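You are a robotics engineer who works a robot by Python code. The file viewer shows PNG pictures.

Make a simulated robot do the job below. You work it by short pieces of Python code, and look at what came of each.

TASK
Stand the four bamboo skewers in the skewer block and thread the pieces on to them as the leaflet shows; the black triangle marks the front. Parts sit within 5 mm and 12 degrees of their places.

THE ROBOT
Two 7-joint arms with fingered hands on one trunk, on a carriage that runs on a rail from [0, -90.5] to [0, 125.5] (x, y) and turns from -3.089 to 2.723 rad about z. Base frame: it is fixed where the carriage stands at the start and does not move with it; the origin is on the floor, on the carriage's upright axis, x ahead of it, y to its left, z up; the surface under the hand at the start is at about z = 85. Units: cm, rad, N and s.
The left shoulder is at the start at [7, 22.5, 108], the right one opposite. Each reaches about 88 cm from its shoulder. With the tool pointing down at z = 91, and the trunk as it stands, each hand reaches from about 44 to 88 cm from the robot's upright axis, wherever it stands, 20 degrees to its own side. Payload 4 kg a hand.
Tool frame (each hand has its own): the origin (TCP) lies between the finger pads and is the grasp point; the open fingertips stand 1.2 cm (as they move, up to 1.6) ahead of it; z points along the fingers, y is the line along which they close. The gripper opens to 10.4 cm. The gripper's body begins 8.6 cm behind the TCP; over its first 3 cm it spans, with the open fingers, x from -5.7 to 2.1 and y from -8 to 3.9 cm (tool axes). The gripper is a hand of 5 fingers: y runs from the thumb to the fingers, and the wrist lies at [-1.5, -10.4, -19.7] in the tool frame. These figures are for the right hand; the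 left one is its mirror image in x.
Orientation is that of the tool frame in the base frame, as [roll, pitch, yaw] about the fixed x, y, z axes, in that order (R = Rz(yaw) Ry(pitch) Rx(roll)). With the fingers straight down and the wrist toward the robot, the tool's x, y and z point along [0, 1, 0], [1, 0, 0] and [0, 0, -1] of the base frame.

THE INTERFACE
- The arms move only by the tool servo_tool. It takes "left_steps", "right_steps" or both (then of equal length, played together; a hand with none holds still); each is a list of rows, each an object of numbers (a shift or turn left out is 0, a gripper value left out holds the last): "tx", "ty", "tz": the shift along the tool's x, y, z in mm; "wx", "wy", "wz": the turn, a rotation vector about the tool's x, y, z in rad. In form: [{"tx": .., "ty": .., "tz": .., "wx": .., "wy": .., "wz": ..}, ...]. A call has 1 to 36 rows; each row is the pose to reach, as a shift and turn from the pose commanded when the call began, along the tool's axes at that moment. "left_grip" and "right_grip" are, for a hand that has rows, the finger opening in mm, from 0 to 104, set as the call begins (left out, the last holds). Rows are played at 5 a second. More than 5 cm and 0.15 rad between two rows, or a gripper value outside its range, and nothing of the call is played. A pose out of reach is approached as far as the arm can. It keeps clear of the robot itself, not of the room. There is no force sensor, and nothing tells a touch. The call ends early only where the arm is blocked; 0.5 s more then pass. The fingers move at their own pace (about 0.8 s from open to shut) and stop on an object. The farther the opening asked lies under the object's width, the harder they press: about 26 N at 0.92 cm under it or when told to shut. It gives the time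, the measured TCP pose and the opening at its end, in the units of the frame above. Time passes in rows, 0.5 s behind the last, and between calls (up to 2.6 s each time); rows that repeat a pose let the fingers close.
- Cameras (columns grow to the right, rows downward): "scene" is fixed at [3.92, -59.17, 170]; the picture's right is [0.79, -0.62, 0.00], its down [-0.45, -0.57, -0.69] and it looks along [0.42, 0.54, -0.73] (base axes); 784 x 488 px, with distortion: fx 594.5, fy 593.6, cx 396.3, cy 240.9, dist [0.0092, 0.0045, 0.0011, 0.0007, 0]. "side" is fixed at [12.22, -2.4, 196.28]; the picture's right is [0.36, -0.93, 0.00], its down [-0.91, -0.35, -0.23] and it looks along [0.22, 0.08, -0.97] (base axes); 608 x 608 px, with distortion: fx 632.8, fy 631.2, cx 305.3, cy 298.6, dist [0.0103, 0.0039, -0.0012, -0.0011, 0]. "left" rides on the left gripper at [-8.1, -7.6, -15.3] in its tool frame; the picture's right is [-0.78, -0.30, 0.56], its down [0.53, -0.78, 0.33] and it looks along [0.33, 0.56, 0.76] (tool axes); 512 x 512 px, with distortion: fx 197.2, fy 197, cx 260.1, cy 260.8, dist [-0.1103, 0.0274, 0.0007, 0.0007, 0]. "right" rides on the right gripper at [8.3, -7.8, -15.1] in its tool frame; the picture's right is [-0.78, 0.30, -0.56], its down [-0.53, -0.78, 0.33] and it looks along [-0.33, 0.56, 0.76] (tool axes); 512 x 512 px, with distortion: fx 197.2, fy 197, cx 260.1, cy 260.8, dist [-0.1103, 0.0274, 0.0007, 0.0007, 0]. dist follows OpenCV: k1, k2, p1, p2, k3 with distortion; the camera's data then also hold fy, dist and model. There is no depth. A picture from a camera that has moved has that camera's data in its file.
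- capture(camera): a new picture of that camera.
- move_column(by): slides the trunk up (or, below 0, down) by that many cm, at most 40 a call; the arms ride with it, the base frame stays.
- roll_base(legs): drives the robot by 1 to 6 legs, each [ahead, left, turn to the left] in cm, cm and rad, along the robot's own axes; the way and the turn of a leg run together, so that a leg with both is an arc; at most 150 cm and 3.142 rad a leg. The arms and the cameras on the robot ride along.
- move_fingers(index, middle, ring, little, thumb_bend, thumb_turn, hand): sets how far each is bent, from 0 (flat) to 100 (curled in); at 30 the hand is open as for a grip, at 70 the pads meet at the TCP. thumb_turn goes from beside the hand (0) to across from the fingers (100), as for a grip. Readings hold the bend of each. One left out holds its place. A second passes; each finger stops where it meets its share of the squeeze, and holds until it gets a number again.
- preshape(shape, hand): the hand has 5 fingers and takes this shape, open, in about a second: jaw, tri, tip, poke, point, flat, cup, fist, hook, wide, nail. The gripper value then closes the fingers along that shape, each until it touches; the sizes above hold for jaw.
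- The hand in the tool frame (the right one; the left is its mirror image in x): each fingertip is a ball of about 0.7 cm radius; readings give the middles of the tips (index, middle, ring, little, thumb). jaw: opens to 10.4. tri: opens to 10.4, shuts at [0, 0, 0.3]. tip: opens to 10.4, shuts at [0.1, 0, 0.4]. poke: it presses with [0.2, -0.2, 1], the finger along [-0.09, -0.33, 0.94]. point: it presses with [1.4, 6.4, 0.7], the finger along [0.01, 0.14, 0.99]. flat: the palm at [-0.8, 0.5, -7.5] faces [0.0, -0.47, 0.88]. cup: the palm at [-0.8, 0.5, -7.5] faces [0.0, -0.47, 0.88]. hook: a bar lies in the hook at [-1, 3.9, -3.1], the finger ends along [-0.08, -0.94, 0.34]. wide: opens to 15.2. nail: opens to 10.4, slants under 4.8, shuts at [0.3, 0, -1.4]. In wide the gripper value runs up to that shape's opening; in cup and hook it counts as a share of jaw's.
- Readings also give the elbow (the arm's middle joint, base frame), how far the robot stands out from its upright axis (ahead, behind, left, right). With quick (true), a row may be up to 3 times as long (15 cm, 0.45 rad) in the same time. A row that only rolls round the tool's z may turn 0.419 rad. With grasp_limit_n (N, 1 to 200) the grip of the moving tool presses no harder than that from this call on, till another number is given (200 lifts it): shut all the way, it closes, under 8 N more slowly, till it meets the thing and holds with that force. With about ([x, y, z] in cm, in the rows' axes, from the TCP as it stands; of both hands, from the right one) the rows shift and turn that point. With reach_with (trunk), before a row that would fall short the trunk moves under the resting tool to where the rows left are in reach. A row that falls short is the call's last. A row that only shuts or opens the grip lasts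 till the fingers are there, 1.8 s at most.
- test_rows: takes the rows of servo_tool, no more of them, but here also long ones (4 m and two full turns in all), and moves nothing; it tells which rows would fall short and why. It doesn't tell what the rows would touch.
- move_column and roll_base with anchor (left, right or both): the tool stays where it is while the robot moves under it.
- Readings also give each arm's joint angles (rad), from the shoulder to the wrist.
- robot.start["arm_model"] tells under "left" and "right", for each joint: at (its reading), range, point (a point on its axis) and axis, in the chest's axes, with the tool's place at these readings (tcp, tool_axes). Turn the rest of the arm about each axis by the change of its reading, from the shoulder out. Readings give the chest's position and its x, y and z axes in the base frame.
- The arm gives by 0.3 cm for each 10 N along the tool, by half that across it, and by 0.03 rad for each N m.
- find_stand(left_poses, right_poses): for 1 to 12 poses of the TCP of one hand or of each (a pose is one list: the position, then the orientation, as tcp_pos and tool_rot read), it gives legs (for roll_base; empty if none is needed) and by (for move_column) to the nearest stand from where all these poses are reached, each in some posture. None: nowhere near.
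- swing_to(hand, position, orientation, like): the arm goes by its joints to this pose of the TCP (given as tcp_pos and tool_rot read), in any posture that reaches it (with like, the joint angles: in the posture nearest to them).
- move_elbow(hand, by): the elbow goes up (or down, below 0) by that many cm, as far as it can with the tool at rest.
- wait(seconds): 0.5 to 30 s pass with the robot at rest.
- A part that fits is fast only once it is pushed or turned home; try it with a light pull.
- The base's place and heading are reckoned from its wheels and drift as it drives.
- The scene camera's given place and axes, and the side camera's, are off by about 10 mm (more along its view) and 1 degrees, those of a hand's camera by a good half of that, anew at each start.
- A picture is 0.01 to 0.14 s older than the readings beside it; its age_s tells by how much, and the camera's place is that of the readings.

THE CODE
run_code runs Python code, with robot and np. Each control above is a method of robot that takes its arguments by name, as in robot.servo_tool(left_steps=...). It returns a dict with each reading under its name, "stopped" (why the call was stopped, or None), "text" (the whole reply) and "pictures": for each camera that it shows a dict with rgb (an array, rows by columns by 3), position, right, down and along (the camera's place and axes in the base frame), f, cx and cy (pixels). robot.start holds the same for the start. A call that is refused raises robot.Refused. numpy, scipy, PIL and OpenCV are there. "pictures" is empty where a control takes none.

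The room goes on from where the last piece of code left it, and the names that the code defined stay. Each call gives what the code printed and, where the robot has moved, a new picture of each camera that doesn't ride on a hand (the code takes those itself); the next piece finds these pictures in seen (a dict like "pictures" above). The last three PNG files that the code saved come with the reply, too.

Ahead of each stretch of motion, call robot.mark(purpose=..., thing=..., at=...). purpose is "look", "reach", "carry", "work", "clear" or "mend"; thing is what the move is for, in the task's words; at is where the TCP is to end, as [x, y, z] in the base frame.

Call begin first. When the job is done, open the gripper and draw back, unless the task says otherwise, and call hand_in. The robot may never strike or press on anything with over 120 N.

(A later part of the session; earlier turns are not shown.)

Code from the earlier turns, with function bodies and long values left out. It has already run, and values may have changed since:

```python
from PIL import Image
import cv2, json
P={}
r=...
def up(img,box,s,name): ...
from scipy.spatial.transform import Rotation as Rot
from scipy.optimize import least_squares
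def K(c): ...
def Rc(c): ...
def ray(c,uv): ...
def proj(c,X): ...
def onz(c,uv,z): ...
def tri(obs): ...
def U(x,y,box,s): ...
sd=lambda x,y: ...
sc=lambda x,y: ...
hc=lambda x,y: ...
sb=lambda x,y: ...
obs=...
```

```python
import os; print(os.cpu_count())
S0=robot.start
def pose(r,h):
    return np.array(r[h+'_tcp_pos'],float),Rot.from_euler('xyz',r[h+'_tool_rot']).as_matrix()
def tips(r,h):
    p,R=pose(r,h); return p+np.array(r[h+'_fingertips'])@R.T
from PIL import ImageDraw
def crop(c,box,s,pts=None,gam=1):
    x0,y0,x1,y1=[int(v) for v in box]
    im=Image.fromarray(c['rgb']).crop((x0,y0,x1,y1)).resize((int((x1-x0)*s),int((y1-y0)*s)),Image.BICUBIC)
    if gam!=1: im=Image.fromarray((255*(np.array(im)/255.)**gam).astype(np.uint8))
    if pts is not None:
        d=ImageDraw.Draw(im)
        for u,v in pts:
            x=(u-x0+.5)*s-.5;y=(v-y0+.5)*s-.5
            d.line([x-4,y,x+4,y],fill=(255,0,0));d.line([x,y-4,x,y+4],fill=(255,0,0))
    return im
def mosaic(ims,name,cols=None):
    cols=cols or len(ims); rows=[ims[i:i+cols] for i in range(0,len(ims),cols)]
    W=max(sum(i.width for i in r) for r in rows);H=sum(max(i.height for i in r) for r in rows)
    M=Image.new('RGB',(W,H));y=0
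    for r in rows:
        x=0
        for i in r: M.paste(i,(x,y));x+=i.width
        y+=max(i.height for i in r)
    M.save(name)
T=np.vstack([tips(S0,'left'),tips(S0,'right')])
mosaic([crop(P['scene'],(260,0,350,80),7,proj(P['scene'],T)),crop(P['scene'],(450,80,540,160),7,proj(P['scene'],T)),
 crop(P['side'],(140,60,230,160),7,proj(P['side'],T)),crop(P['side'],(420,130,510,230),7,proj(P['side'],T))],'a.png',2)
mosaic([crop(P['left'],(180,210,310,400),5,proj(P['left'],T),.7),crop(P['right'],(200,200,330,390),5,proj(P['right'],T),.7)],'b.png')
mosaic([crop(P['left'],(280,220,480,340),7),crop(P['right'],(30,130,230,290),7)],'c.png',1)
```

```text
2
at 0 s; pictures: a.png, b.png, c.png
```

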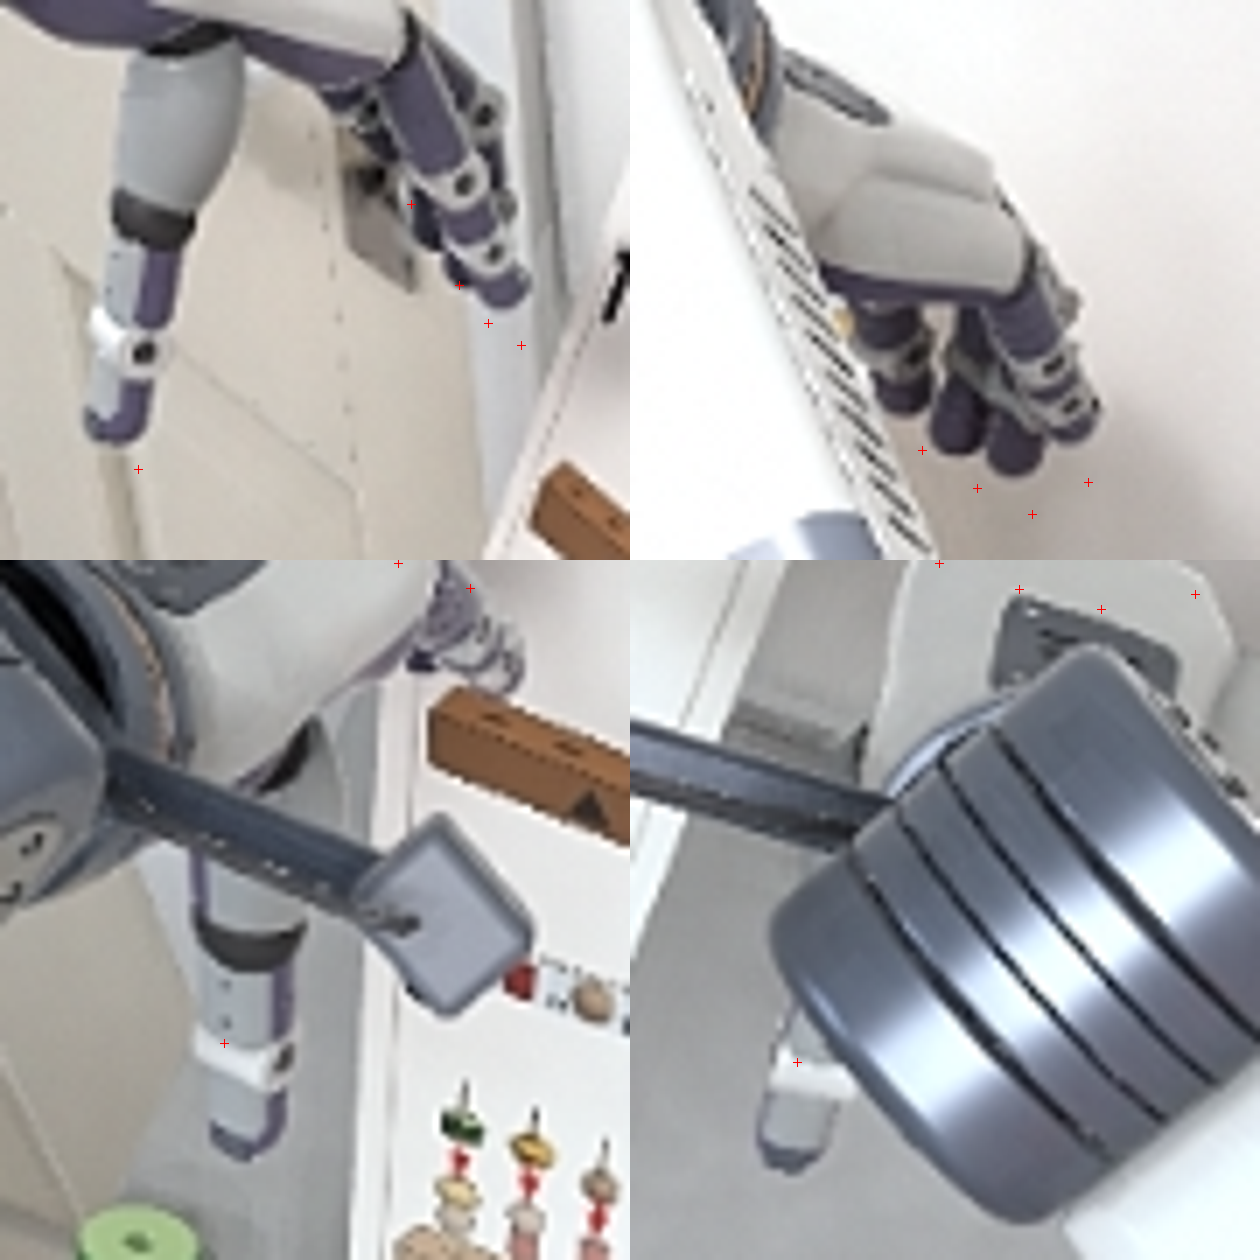

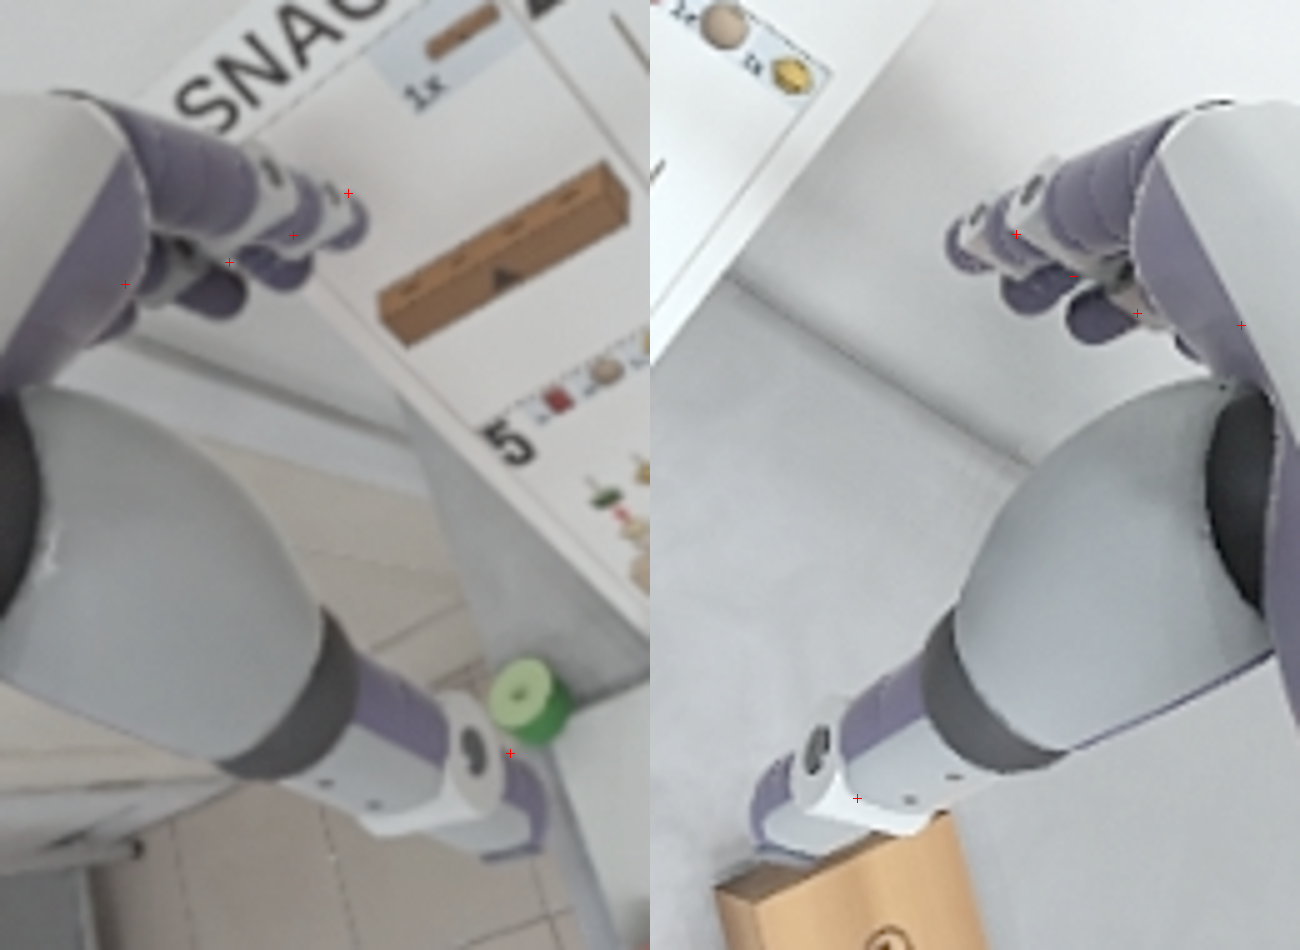

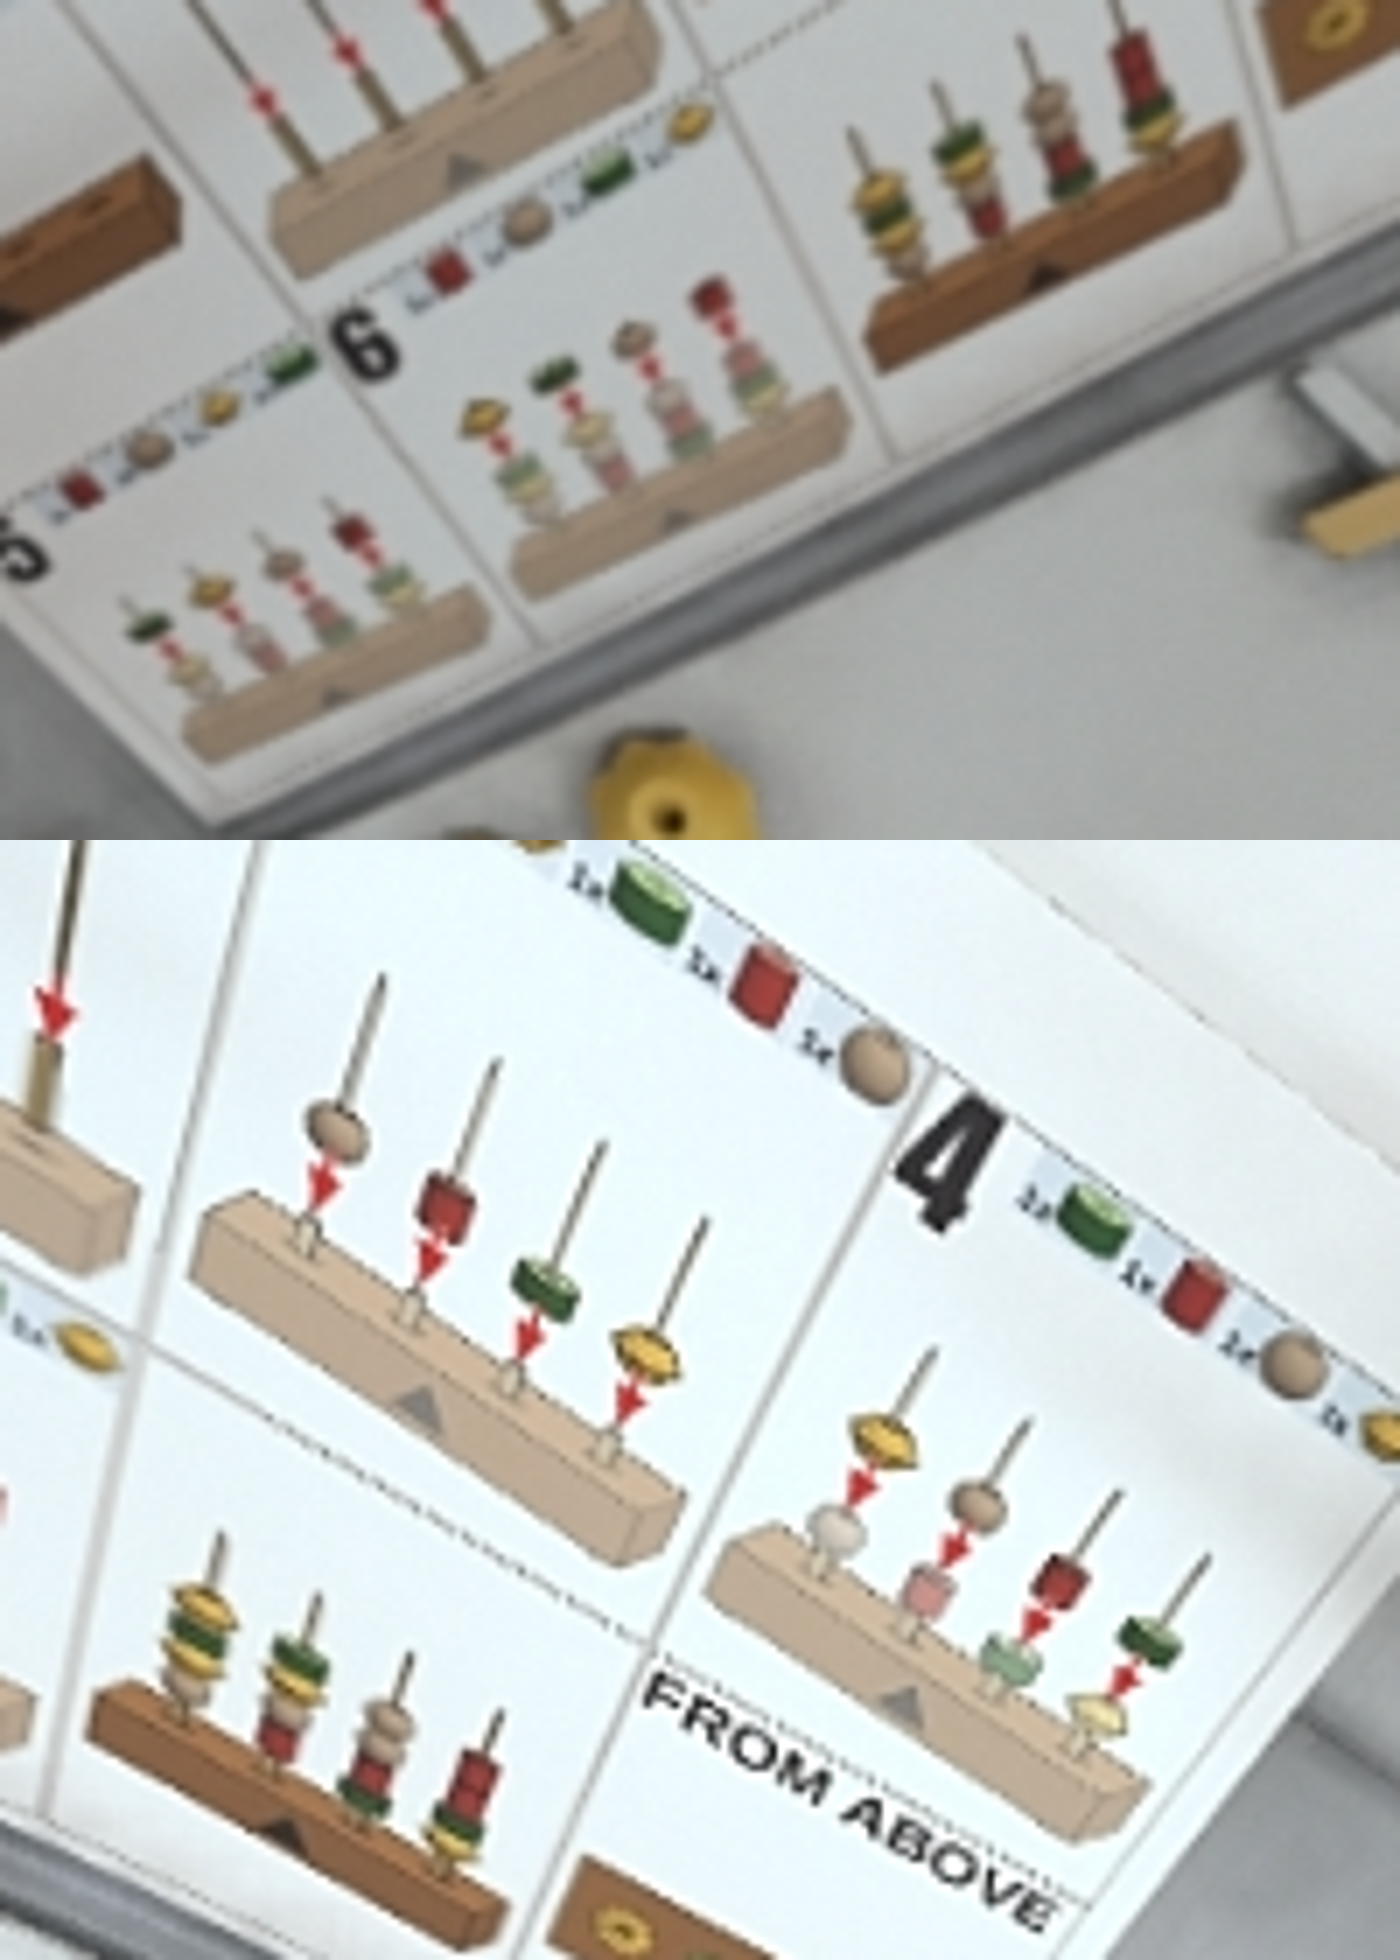

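```python
print(r['text'])
import copy
from scipy.sparse import lil_matrix
COR={c:np.zeros(6) for c in ['scene','side','left','right']}
def cam(c,name,cor=None):
    x=COR[name] if cor is None else cor
    R=Rc(c); d=dict(c)
    d['position']=np.array(c['position'],float)+R.T@x[:3]
    R2=Rot.from_rotvec(x[3:]).as_matrix()@R
    d['right'],d['down'],d['along']=R2
    return d
VIEW={c+'0':(c,P[c]) for c in P}
OBS=[] # (view, point name or xyz, uv, sigma)
for k,o in obs.items():
    for c,uv in o.items(): OBS.append((c+'0',k,np.array(uv),0.4 if k[0] in 'GRYBH' else 0.8))
TL,TR=tips(S0,'left'),tips(S0,'right')
f=lambda v,X,uv,s=1.0:OBS.append((v,np.array(X),np.array(uv),s))
f('scene0',TL[4],U(116,415,(260,0),7));f('scene0',TL[0],U(503,283,(260,0),7))
for i,(x,y) in enumerate([(902,388),(958,428),(1014,448),(1072,415)]): f('scene0',TR[i],U(x-630,y,(450,80),7))
f('side0',TL[4],U(246,565,(140,60),7));f('side0',TR[4],U(793-630,577,(420,130),7))
for i,(x,y) in zip([0,1,2,4],[(338,220),(283,262),(215,292),(510,818)]): f('left0',TL[i],U(x,y,(180,210),5),1.5)
for i,(x,y) in zip([0,1,2,4],[(975,244),(1030,287),(1095,315),(790,820)]): f('right0',TR[i],U(x-650,y,(200,200),5),1.5)
PT={}
def BA(verbose=True):
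    names=sorted({o[1] for o in OBS if isinstance(o[1],str)})
    for n in names:
        if n not in PT: PT[n]=tri([(cam(VIEW[v][1],VIEW[v][0]),uv) for v,k,uv,s in OBS if isinstance(k,str) and k==n])[0]
    cn=list(COR); idx={n:i for i,n in enumerate(names)}
    x0=np.concatenate([COR[c] for c in cn]+[PT[n] for n in names])
    pri=np.concatenate([[1,1,1.5,.017,.017,.017]]*2+[[.6,.6,.8,.01,.01,.01]]*2)
    byv={}
    for i,o in enumerate(OBS): byv.setdefault(o[0],[]).append(i)
    def res(x,raw=False):
        out=np.zeros((len(OBS),2)); pts=x[24:].reshape(-1,3)
        for v,ii in byv.items():
            n,c=VIEW[v]; cc=cam(c,n,x[6*cn.index(n):6*cn.index(n)+6])
            X=np.array([pts[idx[OBS[i][1]]] if isinstance(OBS[i][1],str) else OBS[i][1] for i in ii])
            out[ii]=(proj(cc,X)-np.array([OBS[i][2] for i in ii]))/(1 if raw else np.array([[OBS[i][3]] for i in ii]))
        return out if raw else np.concatenate([out.ravel(),x[:24]/pri])
    s=least_squares(res,x0,loss='soft_l1',x_scale='jac')
    for i,c in enumerate(cn): COR[c]=s.x[6*i:6*i+6]
    for n in names: PT[n]=s.x[24+3*idx[n]:27+3*idx[n]]
    e=res(s.x,True)
    if verbose:
        for c in cn: print(c,COR[c][:3],np.degrees(COR[c][3:]))
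        print('rms',np.sqrt((e**2).mean()))
        for o,ee in zip(OBS,e):
            if np.linalg.norm(ee)>1.2: print('  ',o[0],o[1],ee)
    return s
s=BA()
for k in obs: print(k,PT[k])
```

```text
taken
scene [-0.2  -0.27 -0.65] [ 1.02 -0.25 -0.46]
side [-0.19 -0.94 -1.15] [-0.23 -0.01  0.02]
left [ 0.08 -0.51  0.61] [-0.5  -0.16 -0.  ]
right [ 1.09 -0.16  0.19] [-0.29  0.28 -0.17]
rms 0.3294856201699675
   left0 B3 [-0.09  1.59]
   side0 T3 [1.21 0.7 ]
   right0 [ 63.49 -11.38 111.44] [0.38 1.96]
G1 [53.69 43.09 87.42]
G2 [37.73 42.91 87.66]
G3 [42.2  28.04 87.64]
G4 [36.36 26.   87.59]
R1 [42.4  41.38 88.5 ]
R2 [37.46 37.14 88.51]
R3 [31.25 30.84 88.65]
R4 [29.6  21.64 88.48]
Y1 [48.36 31.17 88.53]
Y2 [48.78 25.85 88.51]
Y3 [42.79 33.73 88.49]
Y4 [30.44 15.21 88.49]
B1 [30.1  37.23 88.27]
B2 [36.53 32.83 88.26]
B3 [42.27 22.7  88.38]
B4 [39.52 14.36 88.41]
T1 [48.2  -9.02 86.9 ]
T2 [42.11 -8.94 87.12]
T3 [36.09 -8.85 87.1 ]
T4 [30.13 -8.74 87.2 ]
N1 [48.28  5.76 87.35]
N2 [42.32  5.87 87.18]
N3 [36.28  5.93 87.17]
N4 [30.32  6.   87.12]
E1 [48.35 10.88 87.22]
E2 [42.4  10.89 87.23]
E3 [36.34 10.92 87.29]
E4 [30.29 10.9  87.43]
H1 [ 50.23 -24.33  89.75]
H2 [ 45.59 -28.16  89.8 ]
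H3 [ 41.01 -32.01  89.76]
H4 [ 36.37 -35.84  89.83]
M1 [ 51.82 -11.43  85.77]
L1 [53.9  -4.54 85.46]
L2 [53.73 37.47 85.38]
L3 [ 68.66  -4.47 111.72]
C1 [ 50.34 -18.36  89.61]
at 0 s; pictures: none, as the robot has not moved
```

```python
AM=S0['arm_model']
def rv(v): return cv2.Rodrigues(np.array(v,float))[0]
def fk(h,q,full=False):
    m=AM[h]; R=np.eye(3); t=np.zeros(3); pts=[];axs=[]
    for i in range(7):
        p=np.array(m['point'][i]); a=np.array(m['axis'][i]); a=a/np.linalg.norm(a)
        pts.append(R@p+t); axs.append(R@a)
        Ri=rv(a*(q[i]-m['at'][i])); t=R@(p-Ri@p)+t; R=R@Ri
    tcp=R@np.array(m['tcp'])+t; Rt=R@np.array(m['tool_axes']).T
    return (tcp,Rt,np.array(pts),np.array(axs)) if full else (tcp,Rt)
def rlog(R): return Rot.from_matrix(R).as_rotvec()
def ik(h,p,R,q0,it=60,null=0.0):
    q=np.array(q0,float); rg=np.array(AM[h]['range']); mid=rg.mean(1); w=(rg[:,1]-rg[:,0])/2
    for k in range(it):
        t,Rt,pts,axs=fk(h,q,True)
        e=np.concatenate([(p-t)/30,rlog(R@Rt.T)])
        J=np.vstack([np.cross(axs,t-pts).T/30,axs.T])
        Ji=J.T@np.linalg.inv(J@J.T+1e-4*np.eye(6))
        dq=Ji@e
        if null and k<it-8: dq+=(np.eye(7)-Ji@J)@(-null*((q-mid)/w)**5/w)
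        n=np.abs(dq).max(); q=np.clip(q+dq*min(1,.4/max(n,1e-9)),rg[:,0],rg[:,1])
        if not null and np.linalg.norm(e)<1e-4: break
    return q,np.linalg.norm(e),(np.minimum(q-rg[:,0],rg[:,1]-q)).min()
def ori(psi,th,h='left'):
    psi,th=np.radians([psi,th]); u=np.array([np.cos(psi),np.sin(psi),0]); up_=np.array([0,0,1.])
    z=np.sin(th)*u-np.cos(th)*up_; i=np.cos(th)*u+np.sin(th)*up_
    x=-i if h=='left' else i
    return np.array([x,np.cross(z,x),z]).T
def tochest(p,R,st):
    y0,hd,z0=st; Rb=rv([0,0,hd]); return Rb.T@(np.array(p,float)-[0,y0,z0]),Rb.T@R
tasks={'sk1':([48.3,6.8,87.3],ori(-90,-40)),'sk4':([30.3,6.8,87.3],ori(-90,-40)),
'H1':([50.2,-24.3,91],ori(-50,50)),'H4':([36.4,-35.8,91],ori(-50,50)),
'H1t':([50.2,-24.3,110],ori(-50,35)),'H4t':([36.4,-35.8,110],ori(-50,35)),'H4b':([36.4,-35.8,93],ori(-50,35)),
'G1':([53.7,43,87],ori(-40,35)),'B1':([30,37,87],ori(-50,35)),'Y4':([30.4,15,87],ori(-30,35)),'Y2':([48.8,25.8,87],ori(-50,35))}
qL=np.array(S0['left_joint angles']);qR=np.array(S0['right_joint angles'])
for st in [(-10,0,125),(-20,0,125),(-20,0,135),(-30,0,125),(-30,0,135),(-20,-.3,130),(-10,-.3,130),(0,-.5,130)]:
    print(st)
    for k,(p,R) in tasks.items():
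        pc,Rc_=tochest(p,R,st); q,e,m=ik('left',pc,Rc_,qL,70,.5); t,Rt,pts,axs=fk('left',q,True)
        print('   %4s e%.3f m%.2f'%(k,e,m),q,'elb',pts[3].round(0),'wr',pts[5].round(0))
```

```text
-1.49  0.14] elb [ -8.  30. -30.] wr [ 20.  15. -22.]
     H1 e0.000 m0.52 [ 0.15  0.12 -0.85  1.98 -0.52 -1.24  1.9 ] elb [ 13.  25. -33.] wr [ 32.   1. -22.]
     H4 e0.000 m0.30 [-0.07 -0.11 -1.17  1.92 -0.97 -1.37  2.03] elb [  5.  17. -34.] wr [ 18. -10. -22.]
    H1t e0.000 m0.25 [ 1.64  0.28 -1.62  2.11  0.78 -1.75  2.68] elb [40. 30.  2.] wr [34. -1.  0.]
    H4t e0.063 m0.00 [ 1.68 -0.23 -1.61  2.05  0.97 -2.01  3.  ] elb [39. 13.  3.] wr [ 20. -13.   0.]
    H4b e0.000 m0.14 [-0.01 -0.26 -1.15  1.91 -0.89 -1.66  1.73] elb [  8.  12. -32.] wr [ 20. -13. -17.]
     G1 e0.000 m1.16 [ 0.39  1.4  -0.91  1.27  1.45 -0.17  0.99] elb [11. 56. -6.] wr [ 37.  63. -23.]
     B1 e0.000 m0.69 [ 0.53  1.87 -1.73  1.8   1.46  0.49  0.98] elb [ 3. 56.  7.] wr [ 14.  60. -23.]
     Y4 e0.002 m0.00 [ 0.04  1.55 -1.29  2.46 -0.5  -1.29  3.  ] elb [ 8. 56. -3.] wr [ 14.  32. -23.]
     Y2 e0.000 m0.62 [ 0.07  1.52 -0.77  1.84  0.05 -0.34  2.38] elb [ 9. 56. -3.] wr [ 33.  49. -23.]
(-20, 0, 135)
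    sk1 e0.000 m0.46 [ 0.28  0.55 -0.91  1.78 -0.35 -1.54  0.67] elb [ 17.  39. -28.] wr [ 38.  15. -32.]
    sk4 e0.000 m0.36 [-0.41  0.47 -0.61  2.15 -0.8  -1.46  0.56] elb [ -4.  37. -29.] wr [ 20.  15. -32.]
     H1 e0.000 m0.52 [ 0.05  0.11 -0.82  1.72 -0.67 -0.96  2.07] elb [ 10.  25. -34.] wr [ 32.   1. -32.]
     H4 e0.000 m0.35 [-0.09 -0.05 -1.15  1.67 -1.03 -1.18  2.29] elb [  5.  19. -34.] wr [ 18. -10. -32.]
    H1t e0.000 m0.17 [ 0.53  0.06 -0.93  2.06 -0.26 -1.84  1.74] elb [ 25.  23. -29.] wr [ 34.  -1. -10.]
    H4t e0.000 m0.03 [ 0.04 -0.37 -1.15  2.   -0.93 -1.8   1.57] elb [  9.   8. -31.] wr [ 20. -13. -10.]
    H4b e0.000 m0.25 [-0.02 -0.15 -1.15  1.71 -0.86 -1.47  1.97] elb [  7.  16. -33.] wr [ 20. -13. -27.]
     G1 e0.000 m0.93 [ 0.73  1.21 -1.55  0.97  0.89  0.11  1.69] elb [ 16.  54. -10.] wr [ 37.  63. -33.]
     B1 e0.486 m0.00 [ 1.86  1.97 -2.57  1.59  0.89  0.26  1.21] elb [-4. 54. -5.] wr [ 18.  62. -26.]
     Y4 e0.000 m0.28 [-0.71  1.07 -0.45  2.15 -0.64 -1.01  2.73] elb [ -3.  52. -14.] wr [ 14.  32. -33.]
     Y2 e0.000 m0.93 [-0.19  1.11 -0.38  1.59  0.27 -0.28  1.77] elb [  6.  53. -16.] wr [ 33.  49. -33.]
(-30, 0, 125)
    sk1 e0.000 m0.44 [ 0.53  0.99 -1.04  2.05  0.03 -1.56  0.76] elb [ 18.  50. -17.] wr [ 38.  25. -22.]
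    sk4 e0.000 m0.03 [-0.12  1.19 -0.85  2.48 -0.31 -1.69  0.95] elb [  7.  53. -14.] wr [ 20.  25. -22.]
     H1 e0.000 m0.38 [ 0.01  0.3  -0.62  2.14 -0.34 -1.12  1.77] elb [  9.  31. -33.] wr [ 32.  11. -22.]
     H4 e0.000 m0.32 [-0.21  0.11 -1.01  2.19 -0.88 -1.26  1.92] elb [  1.  25. -33.] wr [ 18.  -0. -22.]
    H1t e0.000 m0.21 [ 1.54  0.62 -1.52  2.31  0.71 -1.72  2.51] elb [36. 41. -1.] wr [34.  9.  0.]
    H4t e0.134 m0.00 [ 1.67  0.03 -1.61  2.37  0.97 -2.01  3.  ] elb [41. 22.  3.] wr [20. -3.  0.]
    H4b e0.000 m0.30 [-0.16 -0.08 -0.99  2.21 -0.85 -1.57  1.56] elb [  3.  18. -34.] wr [ 20.  -3. -17.]
     G1 e0.000 m0.68 [ 0.34  1.09 -0.2   0.72  1.74 -0.62  0.05] elb [ 14.  52. -15.] wr [ 37.  73. -23.]
     B1 e0.000 m0.24 [ 2.17  2.25 -2.32  1.4   2.02 -0.66 -0.23] elb [ -9.  50. -12.] wr [ 14.  70. -23.]
     Y4 e0.009 m0.00 [ 1.14  1.85 -2.27  2.29 -0.54 -0.83  3.  ] elb [-1. 56.  2.] wr [ 14.  42. -23.]
     Y2 e0.000 m0.89 [-0.23  1.55 -0.47  1.55  0.33 -0.03  2.12] elb [ 8. 56. -2.] wr [ 33.  59. -23.]
(-30, 0, 135)
    sk1 e0.000 m0.63 [ 0.3   0.82 -0.93  1.8  -0.19 -1.38  0.77] elb [ 15.  46. -23.] wr [ 38.  25. -32.]
    sk4 e0.000 m0.34 [-0.21  1.01 -0.86  2.18 -0.48 -1.5   0.99] elb [  4.  50. -19.] wr [ 20.  25. -32.]
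     H1 e0.000 m0.64 [-0.09  0.25 -0.59  1.87 -0.49 -0.81  1.88] elb [  6.  30. -33.] wr [ 32.  11. -32.]
     H4 e0.000 m0.56 [-0.25  0.16 -0.96  1.92 -0.98 -1.03  2.18] elb [ -0.  26. -33.] wr [ 18.  -0. -32.]
    H1t e0.000 m0.22 [ 0.56  0.41 -0.89  2.25 -0.01 -1.79  1.84] elb [ 25.  35. -26.] wr [ 34.   9. -10.]
    H4t e0.000 m0.17 [-0.1  -0.23 -1.01  2.31 -0.91 -1.73  1.37] elb [  5.  13. -33.] wr [ 20.  -3. -10.]
    H4b e0.000 m0.46 [-0.17  0.06 -0.99  2.   -0.82 -1.36  1.83] elb [  2.  23. -34.] wr [ 20.  -3. -27.]
     G1 e0.184 m0.06 [ 0.67  0.83  0.06  0.1   1.66 -0.7  -0.58] elb [ 23.  48. -17.] wr [ 37.  71. -33.]
     B1 e0.000 m1.07 [ 0.06  1.5  -1.41  1.12  1.14  0.71  1.44] elb [ 8. 56. -4.] wr [ 14.  70. -33.]
     Y4 e0.254 m0.00 [-0.55  1.46 -0.75  2.01 -0.7  -0.94  3.  ] elb [ 6. 56. -5.] wr [ 14.  42. -33.]
     Y2 e0.000 m1.22 [ 0.1   1.28 -0.81  1.29  0.51  0.04  1.75] elb [ 10.  55. -11.] wr [ 33.  59. -33.]
(-20, -0.3, 130)
    sk1 e0.000 m0.26 [ 0.25  1.01 -0.97  2.1  -0.08 -1.75  1.04] elb [ 13.  50. -19.] wr [ 32.  26. -27.]
    sk4 e0.000 m0.11 [-0.74  0.51 -0.37  2.4  -0.81 -1.58  0.68] elb [-12.  39. -23.] wr [ 14.  20. -27.]
     H1 e0.000 m0.47 [-0.14  0.2  -0.55  2.05 -0.67 -1.1   2.  ] elb [  4.  28. -33.] wr [ 30.  11. -27.]
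     H4 e0.000 m0.40 [-0.2  -0.   -0.97  1.94 -1.09 -1.34  2.22] elb [  1.  21. -34.] wr [ 20.  -4. -27.]
    H1t e0.000 m0.04 [ 1.35  0.62 -1.53  2.33  0.56 -1.96  2.71] elb [35. 41. -6.] wr [33.  9. -5.]
    H4t e0.392 m0.00 [ 1.49 -0.01 -1.69  2.23  0.87 -2.01  3.  ] elb [41. 20. -3.] wr [22. -6. -5.]
    H4b e0.000 m0.27 [-0.13 -0.13 -0.94  1.98 -0.98 -1.6   1.87] elb [  4.  16. -33.] wr [ 23.  -6. -22.]
     G1 e0.000 m0.87 [ 0.48  1.6  -1.69  1.18  1.58  0.4   1.38] elb [ 7. 57. -1.] wr [ 17.  71. -28.]
     B1 e0.075 m0.00 [ 1.4   2.2  -2.57  1.59  1.04  0.51  1.22] elb [-12.  51.   2.] wr [ -3.  62. -27.]
     Y4 e0.484 m0.00 [-0.36  1.53 -1.31  2.3  -0.71 -1.48  3.  ] elb [ 6. 56. -3.] wr [  4.  35. -28.]
     Y2 e0.115 m0.00 [ 2.    2.17 -2.57  1.78  0.22 -0.22  1.9 ] elb [-9. 51. -9.] wr [ 18.  57. -26.]
(-10, -0.3, 130)
    sk1 e0.000 m0.10 [ 0.23  0.63 -0.86  2.01 -0.31 -1.91  0.8 ] elb [ 15.  41. -27.] wr [ 35.  16. -27.]
    sk4 e0.000 m0.22 [-0.62  0.1  -0.5   2.29 -1.11 -1.55  0.45] elb [-11.  25. -29.] wr [ 17.  11. -27.]
     H1 e0.000 m0.46 [ 0.06  0.06 -0.76  1.83 -0.77 -1.24  2.12] elb [ 11.  23. -34.] wr [ 33.   1. -27.]
     H4 e0.000 m0.21 [ 0.03 -0.19 -1.1   1.62 -1.04 -1.47  2.33] elb [  9.  14. -33.] wr [ 23. -14. -27.]
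    H1t e0.000 m0.05 [ 1.45  0.31 -1.6   2.06  0.65 -1.95  2.8 ] elb [40. 31. -4.] wr [36. -1. -5.]
    H4t e0.184 m0.00 [ 1.51 -0.22 -1.68  1.85  0.86 -2.01  3.  ] elb [40. 13. -2.] wr [ 26. -16.  -5.]
    H4b e0.000 m0.11 [ 0.13 -0.29 -1.07  1.64 -0.89 -1.72  2.05] elb [ 12.  11. -32.] wr [ 26. -16. -22.]
     G1 e0.210 m0.00 [ 2.12  2.06 -2.57  1.57  0.35 -0.24  1.94] elb [-5. 53. -9.] wr [ 21.  63. -25.]
     B1 e0.000 m0.02 [ 1.64  2.54 -2.54  1.92  0.92  0.12  0.99] elb [-20.  43.  -3.] wr [ -1.  52. -28.]
     Y4 e0.000 m0.12 [-0.9   1.   -0.54  2.39 -0.79 -1.45  2.85] elb [ -7.  50. -13.] wr [  7.  25. -28.]
     Y2 e0.194 m0.00 [ 0.76  1.63 -1.88  2.   -0.57 -0.73  3.  ] elb [ 6. 57. -0.] wr [ 20.  47. -28.]
(0, -0.5, 130)
    sk1 e0.000 m0.08 [ 1.24  0.64 -2.09  1.97  0.66 -1.92  1.84] elb [ 33.  41. -10.] wr [ 35.  14. -27.]
    sk4 e0.000 m0.11 [ 1.32  0.08 -2.45  2.18  1.17 -1.88  2.65] elb [ 40.  24. -10.] wr [ 20.   5. -27.]
     H1 e0.000 m0.38 [ 0.16 -0.02 -0.74  1.68 -0.84 -1.37  2.25] elb [ 14.  21. -33.] wr [ 37.  -1. -27.]
     H4 e0.000 m0.10 [ 0.26 -0.3  -1.08  1.35 -0.94 -1.61  2.51] elb [ 16.  11. -31.] wr [ 30. -18. -27.]
    H1t e0.000 m0.02 [ 1.48  0.27 -1.62  1.9   0.72 -1.99  2.89] elb [40. 30. -3.] wr [40. -2. -5.]
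    H4t e0.116 m0.00 [ 1.52 -0.25 -1.67  1.57  0.87 -2.01  3.  ] elb [39. 12. -2.] wr [ 34. -19.  -5.]
    H4b e0.000 m0.04 [ 0.39 -0.36 -1.05  1.35 -0.71 -1.83  2.28] elb [ 20.   9. -29.] wr [ 34. -19. -22.]
     G1 e0.000 m0.03 [ 1.96  2.34 -2.54  1.83  0.04 -0.42  2.18] elb [-14.  48. -10.] wr [ 12.  56. -28.]
     B1 e0.682 m0.00 [ 1.7   2.57 -2.57  2.16 -0.23 -0.01  1.82] elb [-20.  42.  -5.] wr [  4.  46. -26.]
     Y4 e0.000 m0.13 [-0.97  0.46 -0.47  2.39 -1.02 -1.42  2.59] elb [-17.  37. -19.] wr [  7.  18. -28.]
     Y2 e0.280 m0.00 [ 0.43  1.61 -1.72  2.18 -0.52 -1.08  3.  ] elb [ 7. 57. -1.] wr [ 15.  41. -28.]
at 0 s; pictures: none, as the robot has not moved
```

```python
cR=cam(P['right'],'right');cL=cam(P['left'],'left');cS=cam(P['scene'],'scene');cD=cam(P['side'],'side')
for uv in [(435,512),(552,588),(676,812),(660,1020),(740,830)]: print(onz(cR,hc(*uv),85.3),onz(cR,hc(*uv),87))
for uv in [(672,470),(655,487),(700,487),(525,228),(783,435)]: print('s',onz(cS,uv,85.3))
for uv in [(168,253),(443,155),(513,1082),(770,878)]: print('blk',onz(cD,sb(*uv),89.8))
for uv in [(977,1193),(1204,1238)]: print('blk',onz(cS,sc(*uv),89.8))
for uv in [(975,1237),(1191,1277)]: print('blk bottom',onz(cS,sc(*uv),85.3))
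for uv in [(45,580),(265,115),(1357,514),(1175,1027)]: print('mat',onz(cD,sd(*uv),85.8))
for uv in [(25,565),(290,5),(1280,1075)]: print('table',onz(cD,sd(*uv),85.3))
# camera in tool frame
def camtool(c,r,h):
    p,R=pose(r,h); return R.T@(c['position']-p),Rc(c)@R
CT={'left':camtool(cL,S0,'left'),'right':camtool(cR,S0,'right')}
print(CT)
def simcam(h,p,R):
    d=dict(P[h]); d['position']=p+R@CT[h][0]; d['right'],d['down'],d['along']=CT[h][1]@R.T; return d
maskR=np.zeros((512,512),np.uint8)
cv2.fillPoly(maskR,[np.array([(512,245),(325,238),(310,220),(257,245),(285,268),(305,275),(262,315),(218,358),(225,375),(325,335),(345,385),(372,405),(378,440),(430,512),(512,512)])[[1,2,3,4,5,6,7,8,9,10,11,12,13,14]].tolist() and np.array([(512,305),(440,298),(325,218),(305,222),(257,245),(285,268),(305,275),(262,315),(218,358),(225,375),(325,335),(345,385),(372,405),(378,440),(430,512),(512,512)])],1)
freeR=cv2.distanceTransform(np.pad(1-maskR,1),cv2.DIST_L2,5)[1:-1,1:-1]
H=np.array([PT['H%d'%i] for i in (4,3,2,1)]); ax=(H[3]-H[0]); ax[2]=0; ax/=np.linalg.norm(ax); nf=np.array([ax[1],-ax[0],0]); Bc=H.mean(0); print(ax,nf,Bc)
targ=np.vstack([H,H+[0,0,16],H+[0,0,20],[Bc+nf*4.5-[0,0,2.5]]])
handpts=np.array([[0.6,6,.3],[-4.3,6,-1.9],[-2.8,6,0],[0,-6,.2],[2.4,4,-7],[-5.8,4,-7],[0,-6.8,-8],[8.3,-7.8,-15.1]])
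rng=np.random.default_rng(0); cand=[]
st=(-27,0,137)
for it in range(150000):
    cp=Bc+nf*rng.uniform(12,24)+ax*rng.uniform(-10,8)+[0,0,rng.uniform(11,19)]
    R=Rot.random(random_state=rng).as_matrix()
    if R[2,2]>0.1 or (CT['right'][1][2]@R.T)@(Bc+[0,0,8]-cp)<0.6*np.linalg.norm(Bc+[0,0,8]-cp): continue
    p=cp-R@CT['right'][0]; W=p+handpts@R.T; wr=p+R@[-1.5,-10.4,-19.7]
    if W[:,2].min()<92 or W[:,0].max()>63 or wr[0]>59 or wr[2]<100 or ((W-Bc)@nf).min()<9 or (wr-Bc)@nf<14: continue
    c=simcam('right',p,R); q=(targ-cp)@Rc(c).T
    if (q[:,2]/np.linalg.norm(q,axis=1)).min()<0.62: continue
    uv=proj(c,targ)
    if uv.min()<0 or uv.max()>511: continue
    fr=freeR[uv[:,1].astype(int),uv[:,0].astype(int)].min()
    if fr<15: continue
    res=(1/np.linalg.norm(proj(c,targ[:8]+ax*.1)-uv[:8],axis=1))
    cand.append((res.mean()+res.max(),p,R,cp,fr))
cand.sort(key=lambda t:t[0]); print(len(cand))
for sc_,p,R,cp,fr in cand[:25]:
    q,e,m=ik('right',*tochest(p,R,st),qR,70,.5)
    print('%.2f'%sc_,p.round(0),Rot.from_matrix(R).as_euler('xyz'),'z',R[:,2],'cam',cp.round(0),int(fr),'e%.2f m%.2f'%(e,m),q)
```

```text
[74.67 -7.99 85.3 ] [73.68 -7.71 87.  ]
[ 74.49 -26.88  85.3 ] [ 73.5  -25.83  87.  ]
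[ 53.99 -57.53  85.3 ] [ 53.83 -55.23  87.  ]
[ 33.11 -57.77  85.3 ] [ 33.81 -55.46  87.  ]
[ 54.7  -74.22  85.3 ] [ 54.52 -71.24  87.  ]
s [ 55.05 -57.64  85.3 ]
s [ 51.12 -57.56  85.3 ]
s [ 56.04 -61.44  85.3 ]
s [ 73.98 -11.54  85.3 ]
s [ 72.44 -64.73  85.3 ]
blk [ 50.3  -18.36  89.8 ]
blk [ 56.07 -25.05  89.8 ]
blk [ 30.76 -34.56  89.8 ]
blk [ 38.82 -39.74  89.8 ]
blk [ 30.35 -34.99  89.8 ]
blk [ 36.15 -41.96  89.8 ]
blk bottom [ 30.52 -35.02  85.3 ]
blk bottom [ 36.37 -41.82  85.3 ]
mat [27.3  43.43 85.8 ]
mat [51.95 43.46 85.8 ]
mat [ 51.65 -11.53  85.8 ]
mat [ 26.5  -11.43  85.8 ]
table [27.69 44.8  85.3 ]
table [57.85 44.88 85.3 ]
table [ 26.22 -16.46  85.3 ]
{'left': (array([ -8.22,  -7.06, -14.87]), array([[-0.78, -0.3 ,  0.55],
       [ 0.54, -0.77,  0.34],
       [ 0.33,  0.56,  0.76]])), 'right': (array([  7.35,  -7.39, -15.52]), array([[-0.78,  0.3 , -0.55],
       [-0.53, -0.77,  0.34],
       [-0.33,  0.56,  0.76]]))}
[0.77 0.64 0.  ] [ 0.64 -0.77  0.  ] [ 43.3  -30.09  89.79]
0
at 0 s; pictures: none, as the robot has not moved
```

```python
def evalpark(p,R):
    cp=p+R@CT['right'][0]
    W=p+handpts@R.T; wr=p+R@[-1.5,-10.4,-19.7]
    pen=max(0,91-W[:,2].min())+max(0,W[:,0].max()-68)+max(0,wr[0]-64)+max(0,98-wr[2])+max(0,8-((W-Bc)@nf).min())+max(0,14-(wr-Bc)@nf)
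    c=simcam('right',p,R); q=(targ-cp)@Rc(c).T
    cs=(q[:,2]/np.linalg.norm(q,axis=1)).min()
    if cs<0.5: return 100+pen+10*(0.5-cs),None
    uv=proj(c,targ); uvc=np.clip(uv,0,511); pen+=np.abs(uv-uvc).sum()*.1
    fr=sdfR[uvc[:,1].astype(int),uvc[:,0].astype(int)]
    pen+=np.maximum(0,15-fr).sum()*.05
    res=(1/np.linalg.norm(proj(c,targ[:8]+ax*.1)-uv[:8],axis=1))
    pen+=max(0,cp[2]-110)*.1+max(0,100-cp[2])*.1
    return res.mean()+res.max()+pen,(cp,pen,uv)
sdfR=freeR-cv2.distanceTransform(maskR,cv2.DIST_L2,5)
from scipy.optimize import minimize
cand=[]
for it in range(40):
    while True:
        cp=Bc+nf*rng.uniform(16,26)+ax*rng.uniform(-10,8)+[0,0,rng.uniform(11,19)]
        R=Rot.random(random_state=rng).as_matrix(); p=cp-R@CT['right'][0]
        if evalpark(p,R)[0]<30: break
    g=lambda x:evalpark(p+x[:3]*10,rv(x[3:])@R)[0]
    s_=minimize(g,np.zeros(6),method='Nelder-Mead',options=dict(maxfev=500,initial_simplex=np.vstack([np.zeros(6),np.eye(6)*.2])))
    p2,R2=p+s_.x[:3]*10,rv(s_.x[3:])@R; cand.append((s_.fun,p2,R2))
cand.sort(key=lambda t:t[0])
for sc_,p,R in cand[:20]:
    q,e,m=ik('right',*tochest(p,R,st),qR,70,.5); cp,pen,uv=evalpark(p,R)[1]
    print('%.2f'%sc_,p.round(0),Rot.from_matrix(R).as_euler('xyz'),'z',R[:,2],'cam',cp.round(0),'pen%.1f e%.2f m%.2f'%(pen,e,m),q)
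```

```text
2.30 [ 40. -48. 106.] [-0.91  0.29  0.85] z [-0.47  0.65  0.59] cam [ 56. -55. 100.] pen0.0 e0.01 m0.00 [ 1.02  0.7  -1.74  0.93 -0.4   2.01 -2.03]
2.31 [ 41. -47. 109.] [-1.02  0.3   0.9 ] z [-0.57  0.65  0.5 ] cam [ 58. -52. 105.] pen0.0 e0.00 m0.05 [ 1.15  0.71 -1.77  1.05 -0.44  1.96 -1.94]
2.31 [ 40. -47. 110.] [-1.01  0.34  0.82] z [-0.5   0.71  0.5 ] cam [ 57. -55. 106.] pen0.0 e0.00 m0.11 [ 1.13  0.82 -1.71  1.17 -0.43  1.9  -1.84]
2.33 [ 41. -46. 111.] [-1.09  0.5   0.82] z [-0.5   0.77  0.4 ] cam [ 58. -53. 107.] pen0.0 e0.00 m0.12 [ 1.2   0.79 -1.76  1.19 -0.45  1.89 -1.67]
2.34 [ 40. -48. 105.] [-0.91 -0.02  0.89] z [-0.63  0.49  0.61] cam [ 58. -53. 101.] pen0.0 e0.10 m0.00 [ 1.03  0.57 -1.8   0.75 -0.41  2.01 -2.41]
2.37 [ 42. -45. 112.] [-1.13  0.59  0.83] z [-0.51  0.79  0.35] cam [ 59. -52. 108.] pen0.0 e0.00 m0.11 [ 1.26  0.75 -1.79  1.18 -0.45  1.9  -1.56]
2.40 [ 42. -47. 109.] [-1.01  0.31  0.96] z [-0.6   0.62  0.51] cam [ 60. -52. 105.] pen0.0 e0.08 m0.00 [ 1.2   0.6  -1.91  0.87 -0.4   2.01 -2.04]
2.40 [ 37. -52. 107.] [-0.47 -0.91  0.54] z [-0.84  0.03  0.55] cam [ 55. -57. 106.] pen0.0 e0.56 m0.00 [ 0.83  0.48 -1.38  0.51 -0.49  2.01 -3.  ]
2.47 [ 43. -46. 103.] [-0.88 -0.16  1.03] z [-0.71  0.31  0.63] cam [ 61. -48. 100.] pen0.0 e0.35 m0.00 [ 0.97  0.16 -1.84  0.08 -0.51  2.01 -2.75]
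2.48 [ 44. -46. 110.] [-0.79  0.52  0.87] z [-0.32  0.72  0.61] cam [ 58. -53. 102.] pen0.0 e0.04 m0.00 [ 1.07  0.67 -1.7   0.94 -0.25  2.01 -1.66]
2.49 [ 38. -50. 112.] [-0.94  0.19  0.69] z [-0.42  0.69  0.58] cam [ 54. -59. 107.] pen0.0 e0.00 m0.16 [ 0.99  0.97 -1.54  1.28 -0.39  1.85 -1.93]
2.51 [ 55. -33. 105.] [ 1.97 -0.67 -2.74] z [-0.58  0.75 -0.3 ] cam [ 56. -51. 109.] pen0.0 e1.50 m0.00 [ 0.86  0.08 -0.14  0.43 -1.32  1.87 -3.  ]
2.56 [ 55. -33. 103.] [ 1.8  -0.68 -2.59] z [-0.63  0.76 -0.18] cam [ 57. -51. 105.] pen0.0 e1.25 m0.00 [ 0.95  0.05 -0.11  0.24 -1.32  1.94 -3.  ]
2.57 [ 56. -33. 103.] [ 2.13 -0.49 -2.92] z [-0.43  0.77 -0.47] cam [ 54. -51. 109.] pen0.0 e1.68 m0.00 [ 0.81  0.11 -0.14  0.52 -1.37  1.78 -3.  ]
2.59 [ 48. -42. 113.] [-0.67  0.98  0.92] z [-0.1   0.89  0.44] cam [ 59. -53. 102.] pen0.0 e0.00 m0.05 [ 1.07  0.67 -1.56  0.98 -0.2   1.96 -1.02]
2.59 [ 50. -40. 111.] [-0.19  1.27  1.39] z [-0.02  0.96  0.29] cam [ 58. -53. 100.] pen0.0 e0.01 m0.00 [ 1.05  0.54 -1.52  0.79 -0.17  2.01 -0.65]
2.60 [ 51. -39. 111.] [-0.13  1.3   1.46] z [-0.02  0.96  0.27] cam [ 59. -52. 100.] pen0.0 e0.02 m0.00 [ 1.06  0.51 -1.52  0.76 -0.17  2.01 -0.62]
2.60 [ 50. -40. 111.] [-0.24  1.26  1.35] z [-0.03  0.95  0.3 ] cam [ 58. -53. 100.] pen0.0 e0.02 m0.00 [ 1.05  0.55 -1.54  0.8  -0.17  2.01 -0.68]
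2.61 [ 50. -40. 111.] [-0.38  1.18  1.24] z [-0.07  0.93  0.35] cam [ 59. -52. 100.] pen0.0 e0.09 m0.00 [ 1.08  0.5  -1.59  0.73 -0.15  2.01 -0.79]
2.65 [ 43. -42.  97.] [-1.6   0.51  0.49] z [-0.49  0.87 -0.02] cam [ 59. -50. 100.] pen0.0 e0.00 m0.46 [ 1.05  0.68 -1.63  1.14 -0.88  1.54 -1.56]
at 0 s; pictures: none, as the robot has not moved
```

```python
st=(-27,0,137)
rgR=np.array(AM['right']['range'])
def evq(q):
    t,R,pts,axs=fk('right',q,True); off=np.array([0,st[0],st[2]]); p=t+off
    v,o=evalpark(p,R); m=np.minimum(q-rgR[:,0],rgR[:,1]-q)
    W=p+handpts@R.T
    v+=np.maximum(0,.3-m).sum()*5+max(0,11-((W-Bc)@nf).min())*.3+max(0,95-W[:,2].min())*.2+max(0,.6-q[3])*3
    v+=0.03*np.abs(q-qR).sum()
    return v,p,R,pts+off
cand=[]
for it in range(30):
    while True:
        q0=rng.uniform(rgR[:,0]+.3,rgR[:,1]-.3); q0[0]=rng.uniform(.3,1.8);q0[1]=rng.uniform(-.1,1.2);q0[3]=rng.uniform(.6,1.8)
        if evq(q0)[0]<45: break
    s_=minimize(lambda q:evq(q)[0],q0,method='Nelder-Mead',options=dict(maxfev=900,initial_simplex=np.vstack([q0,q0+np.eye(7)*.2])))
    cand.append((s_.fun,s_.x))
cand.sort(key=lambda t:t[0])
for v,q in cand[:14]:
    _,p,R,pts=evq(q); cp,pen,uv=evalpark(p,R)[1]
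    print('%.2f'%v,p.round(0),Rot.from_matrix(R).as_euler('xyz'),'z',R[:,2],'cam',cp.round(0),'pen%.1f'%pen,q,pts[3].round(0),pts[5].round(0))
```

```text
2.69 [ 39. -51. 103.] [-1.76  0.92  0.23] z [-0.37  0.92 -0.11] cam [ 54. -61. 103.] pen0.0 [ 1.35  0.9  -2.02  1.34 -0.66  1.64 -1.25] [ 29. -75. 131.] [ 53. -65. 112.]
2.91 [ 35. -55. 110.] [-1.13 -0.03  0.7 ] z [-0.59  0.68  0.43] cam [ 52. -63. 110.] pen0.0 [ 1.39  1.03 -2.17  1.34 -0.33  1.71 -2.42] [ 25. -78. 132.] [ 48. -73. 111.]
3.04 [ 61. -38. 108.] [ 2.67  0.78 -2.79] z [ 0.43  0.64 -0.63] cam [ 54. -55. 110.] pen0.0 [ 1.37  0.72 -1.83  1.22 -0.13  0.99  0.43] [ 33. -70. 131.] [ 59. -57. 118.]
3.08 [ 44. -45. 100.] [-1.98  0.45  0.22] z [-0.37  0.86 -0.36] cam [ 59. -53. 109.] pen0.0 [ 0.92  0.84 -1.22  1.49 -1.33  1.59 -1.12] [ 27. -74. 123.] [ 53. -57. 117.]
3.13 [ 60. -38. 107.] [ 2.47  0.75 -2.88] z [ 0.35  0.74 -0.57] cam [ 54. -56. 108.] pen0.0 [ 1.08  0.67 -1.37  1.05 -0.38  1.23  0.57] [ 32. -69. 124.] [ 61. -59. 115.]
3.23 [ 55. -42. 113.] [-0.55  1.07  0.68] z [0.25 0.88 0.41] cam [ 60. -56. 102.] pen0.0 [ 0.97  0.69 -1.34  0.96 -0.15  1.71 -0.85] [ 30. -70. 122.] [ 58. -64. 109.]
3.37 [ 61. -43. 118.] [-0.88  0.7  -0.13] z [0.51 0.71 0.49] cam [ 62. -60. 110.] pen0.0 [ 0.49  0.56 -0.29  1.36 -0.94  1.28 -0.73] [ 22. -67. 112.] [ 54. -64. 115.]
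3.52 [ 42. -46. 101.] [-1.57 -0.28  0.62] z [-0.58  0.82  0.  ] cam [ 55. -56. 110.] pen0.0 [ 0.41  0.77 -0.56  1.44 -1.34  1.62 -2.06] [ 19. -72. 115.] [ 49. -65. 111.]
3.53 [ 65. -49. 107.] [-1.43  1.05 -0.94] z [0.87 0.49 0.07] cam [ 57. -65. 104.] pen0.0 [ 0.51  0.77 -0.6   1.36 -0.94  0.84 -0.34] [ 21. -72. 116.] [ 52. -66. 112.]
3.59 [ 54. -44. 114.] [-0.69  0.89  0.2 ] z [0.46 0.74 0.49] cam [ 56. -59. 104.] pen0.0 [ 0.99  0.96 -1.53  1.36  0.1   1.26 -1.26] [ 25. -76. 125.] [ 51. -66. 110.]
3.81 [ 51. -40.  98.] [ 2.62 -0.79  2.8 ] z [-0.42  0.68 -0.61] cam [ 48. -54. 110.] pen0.0 [ 0.41  0.28 -0.07  1.15 -1.57  1.57  2.39] [ 22. -59. 108.] [ 54. -61. 105.]
3.93 [ 49. -41.  97.] [ 3.08 -1.01  2.41] z [-0.59  0.61 -0.53] cam [ 50. -53. 112.] pen0.2 [ 0.77  0.72 -1.15  1.16 -0.78  1.12  2.54] [ 26. -71. 118.] [ 54. -61. 106.]
4.01 [ 52. -38. 100.] [-2.45 -0.73  1.69] z [-0.69  0.44 -0.57] cam [ 56. -43. 117.] pen0.7 [ 0.83  0.6  -0.96  1.27  1.68 -1.31  0.25] [ 29. -67. 118.] [ 58. -53. 115.]
4.01 [ 53. -41. 102.] [ 2.33 -0.99  2.77] z [-0.27  0.89 -0.37] cam [ 47. -57. 111.] pen0.1 [ 0.6   0.78 -0.98  1.23 -0.38  0.96  2.17] [ 22. -72. 117.] [ 51. -64. 104.]
at 0 s; pictures: none, as the robot has not moved
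```

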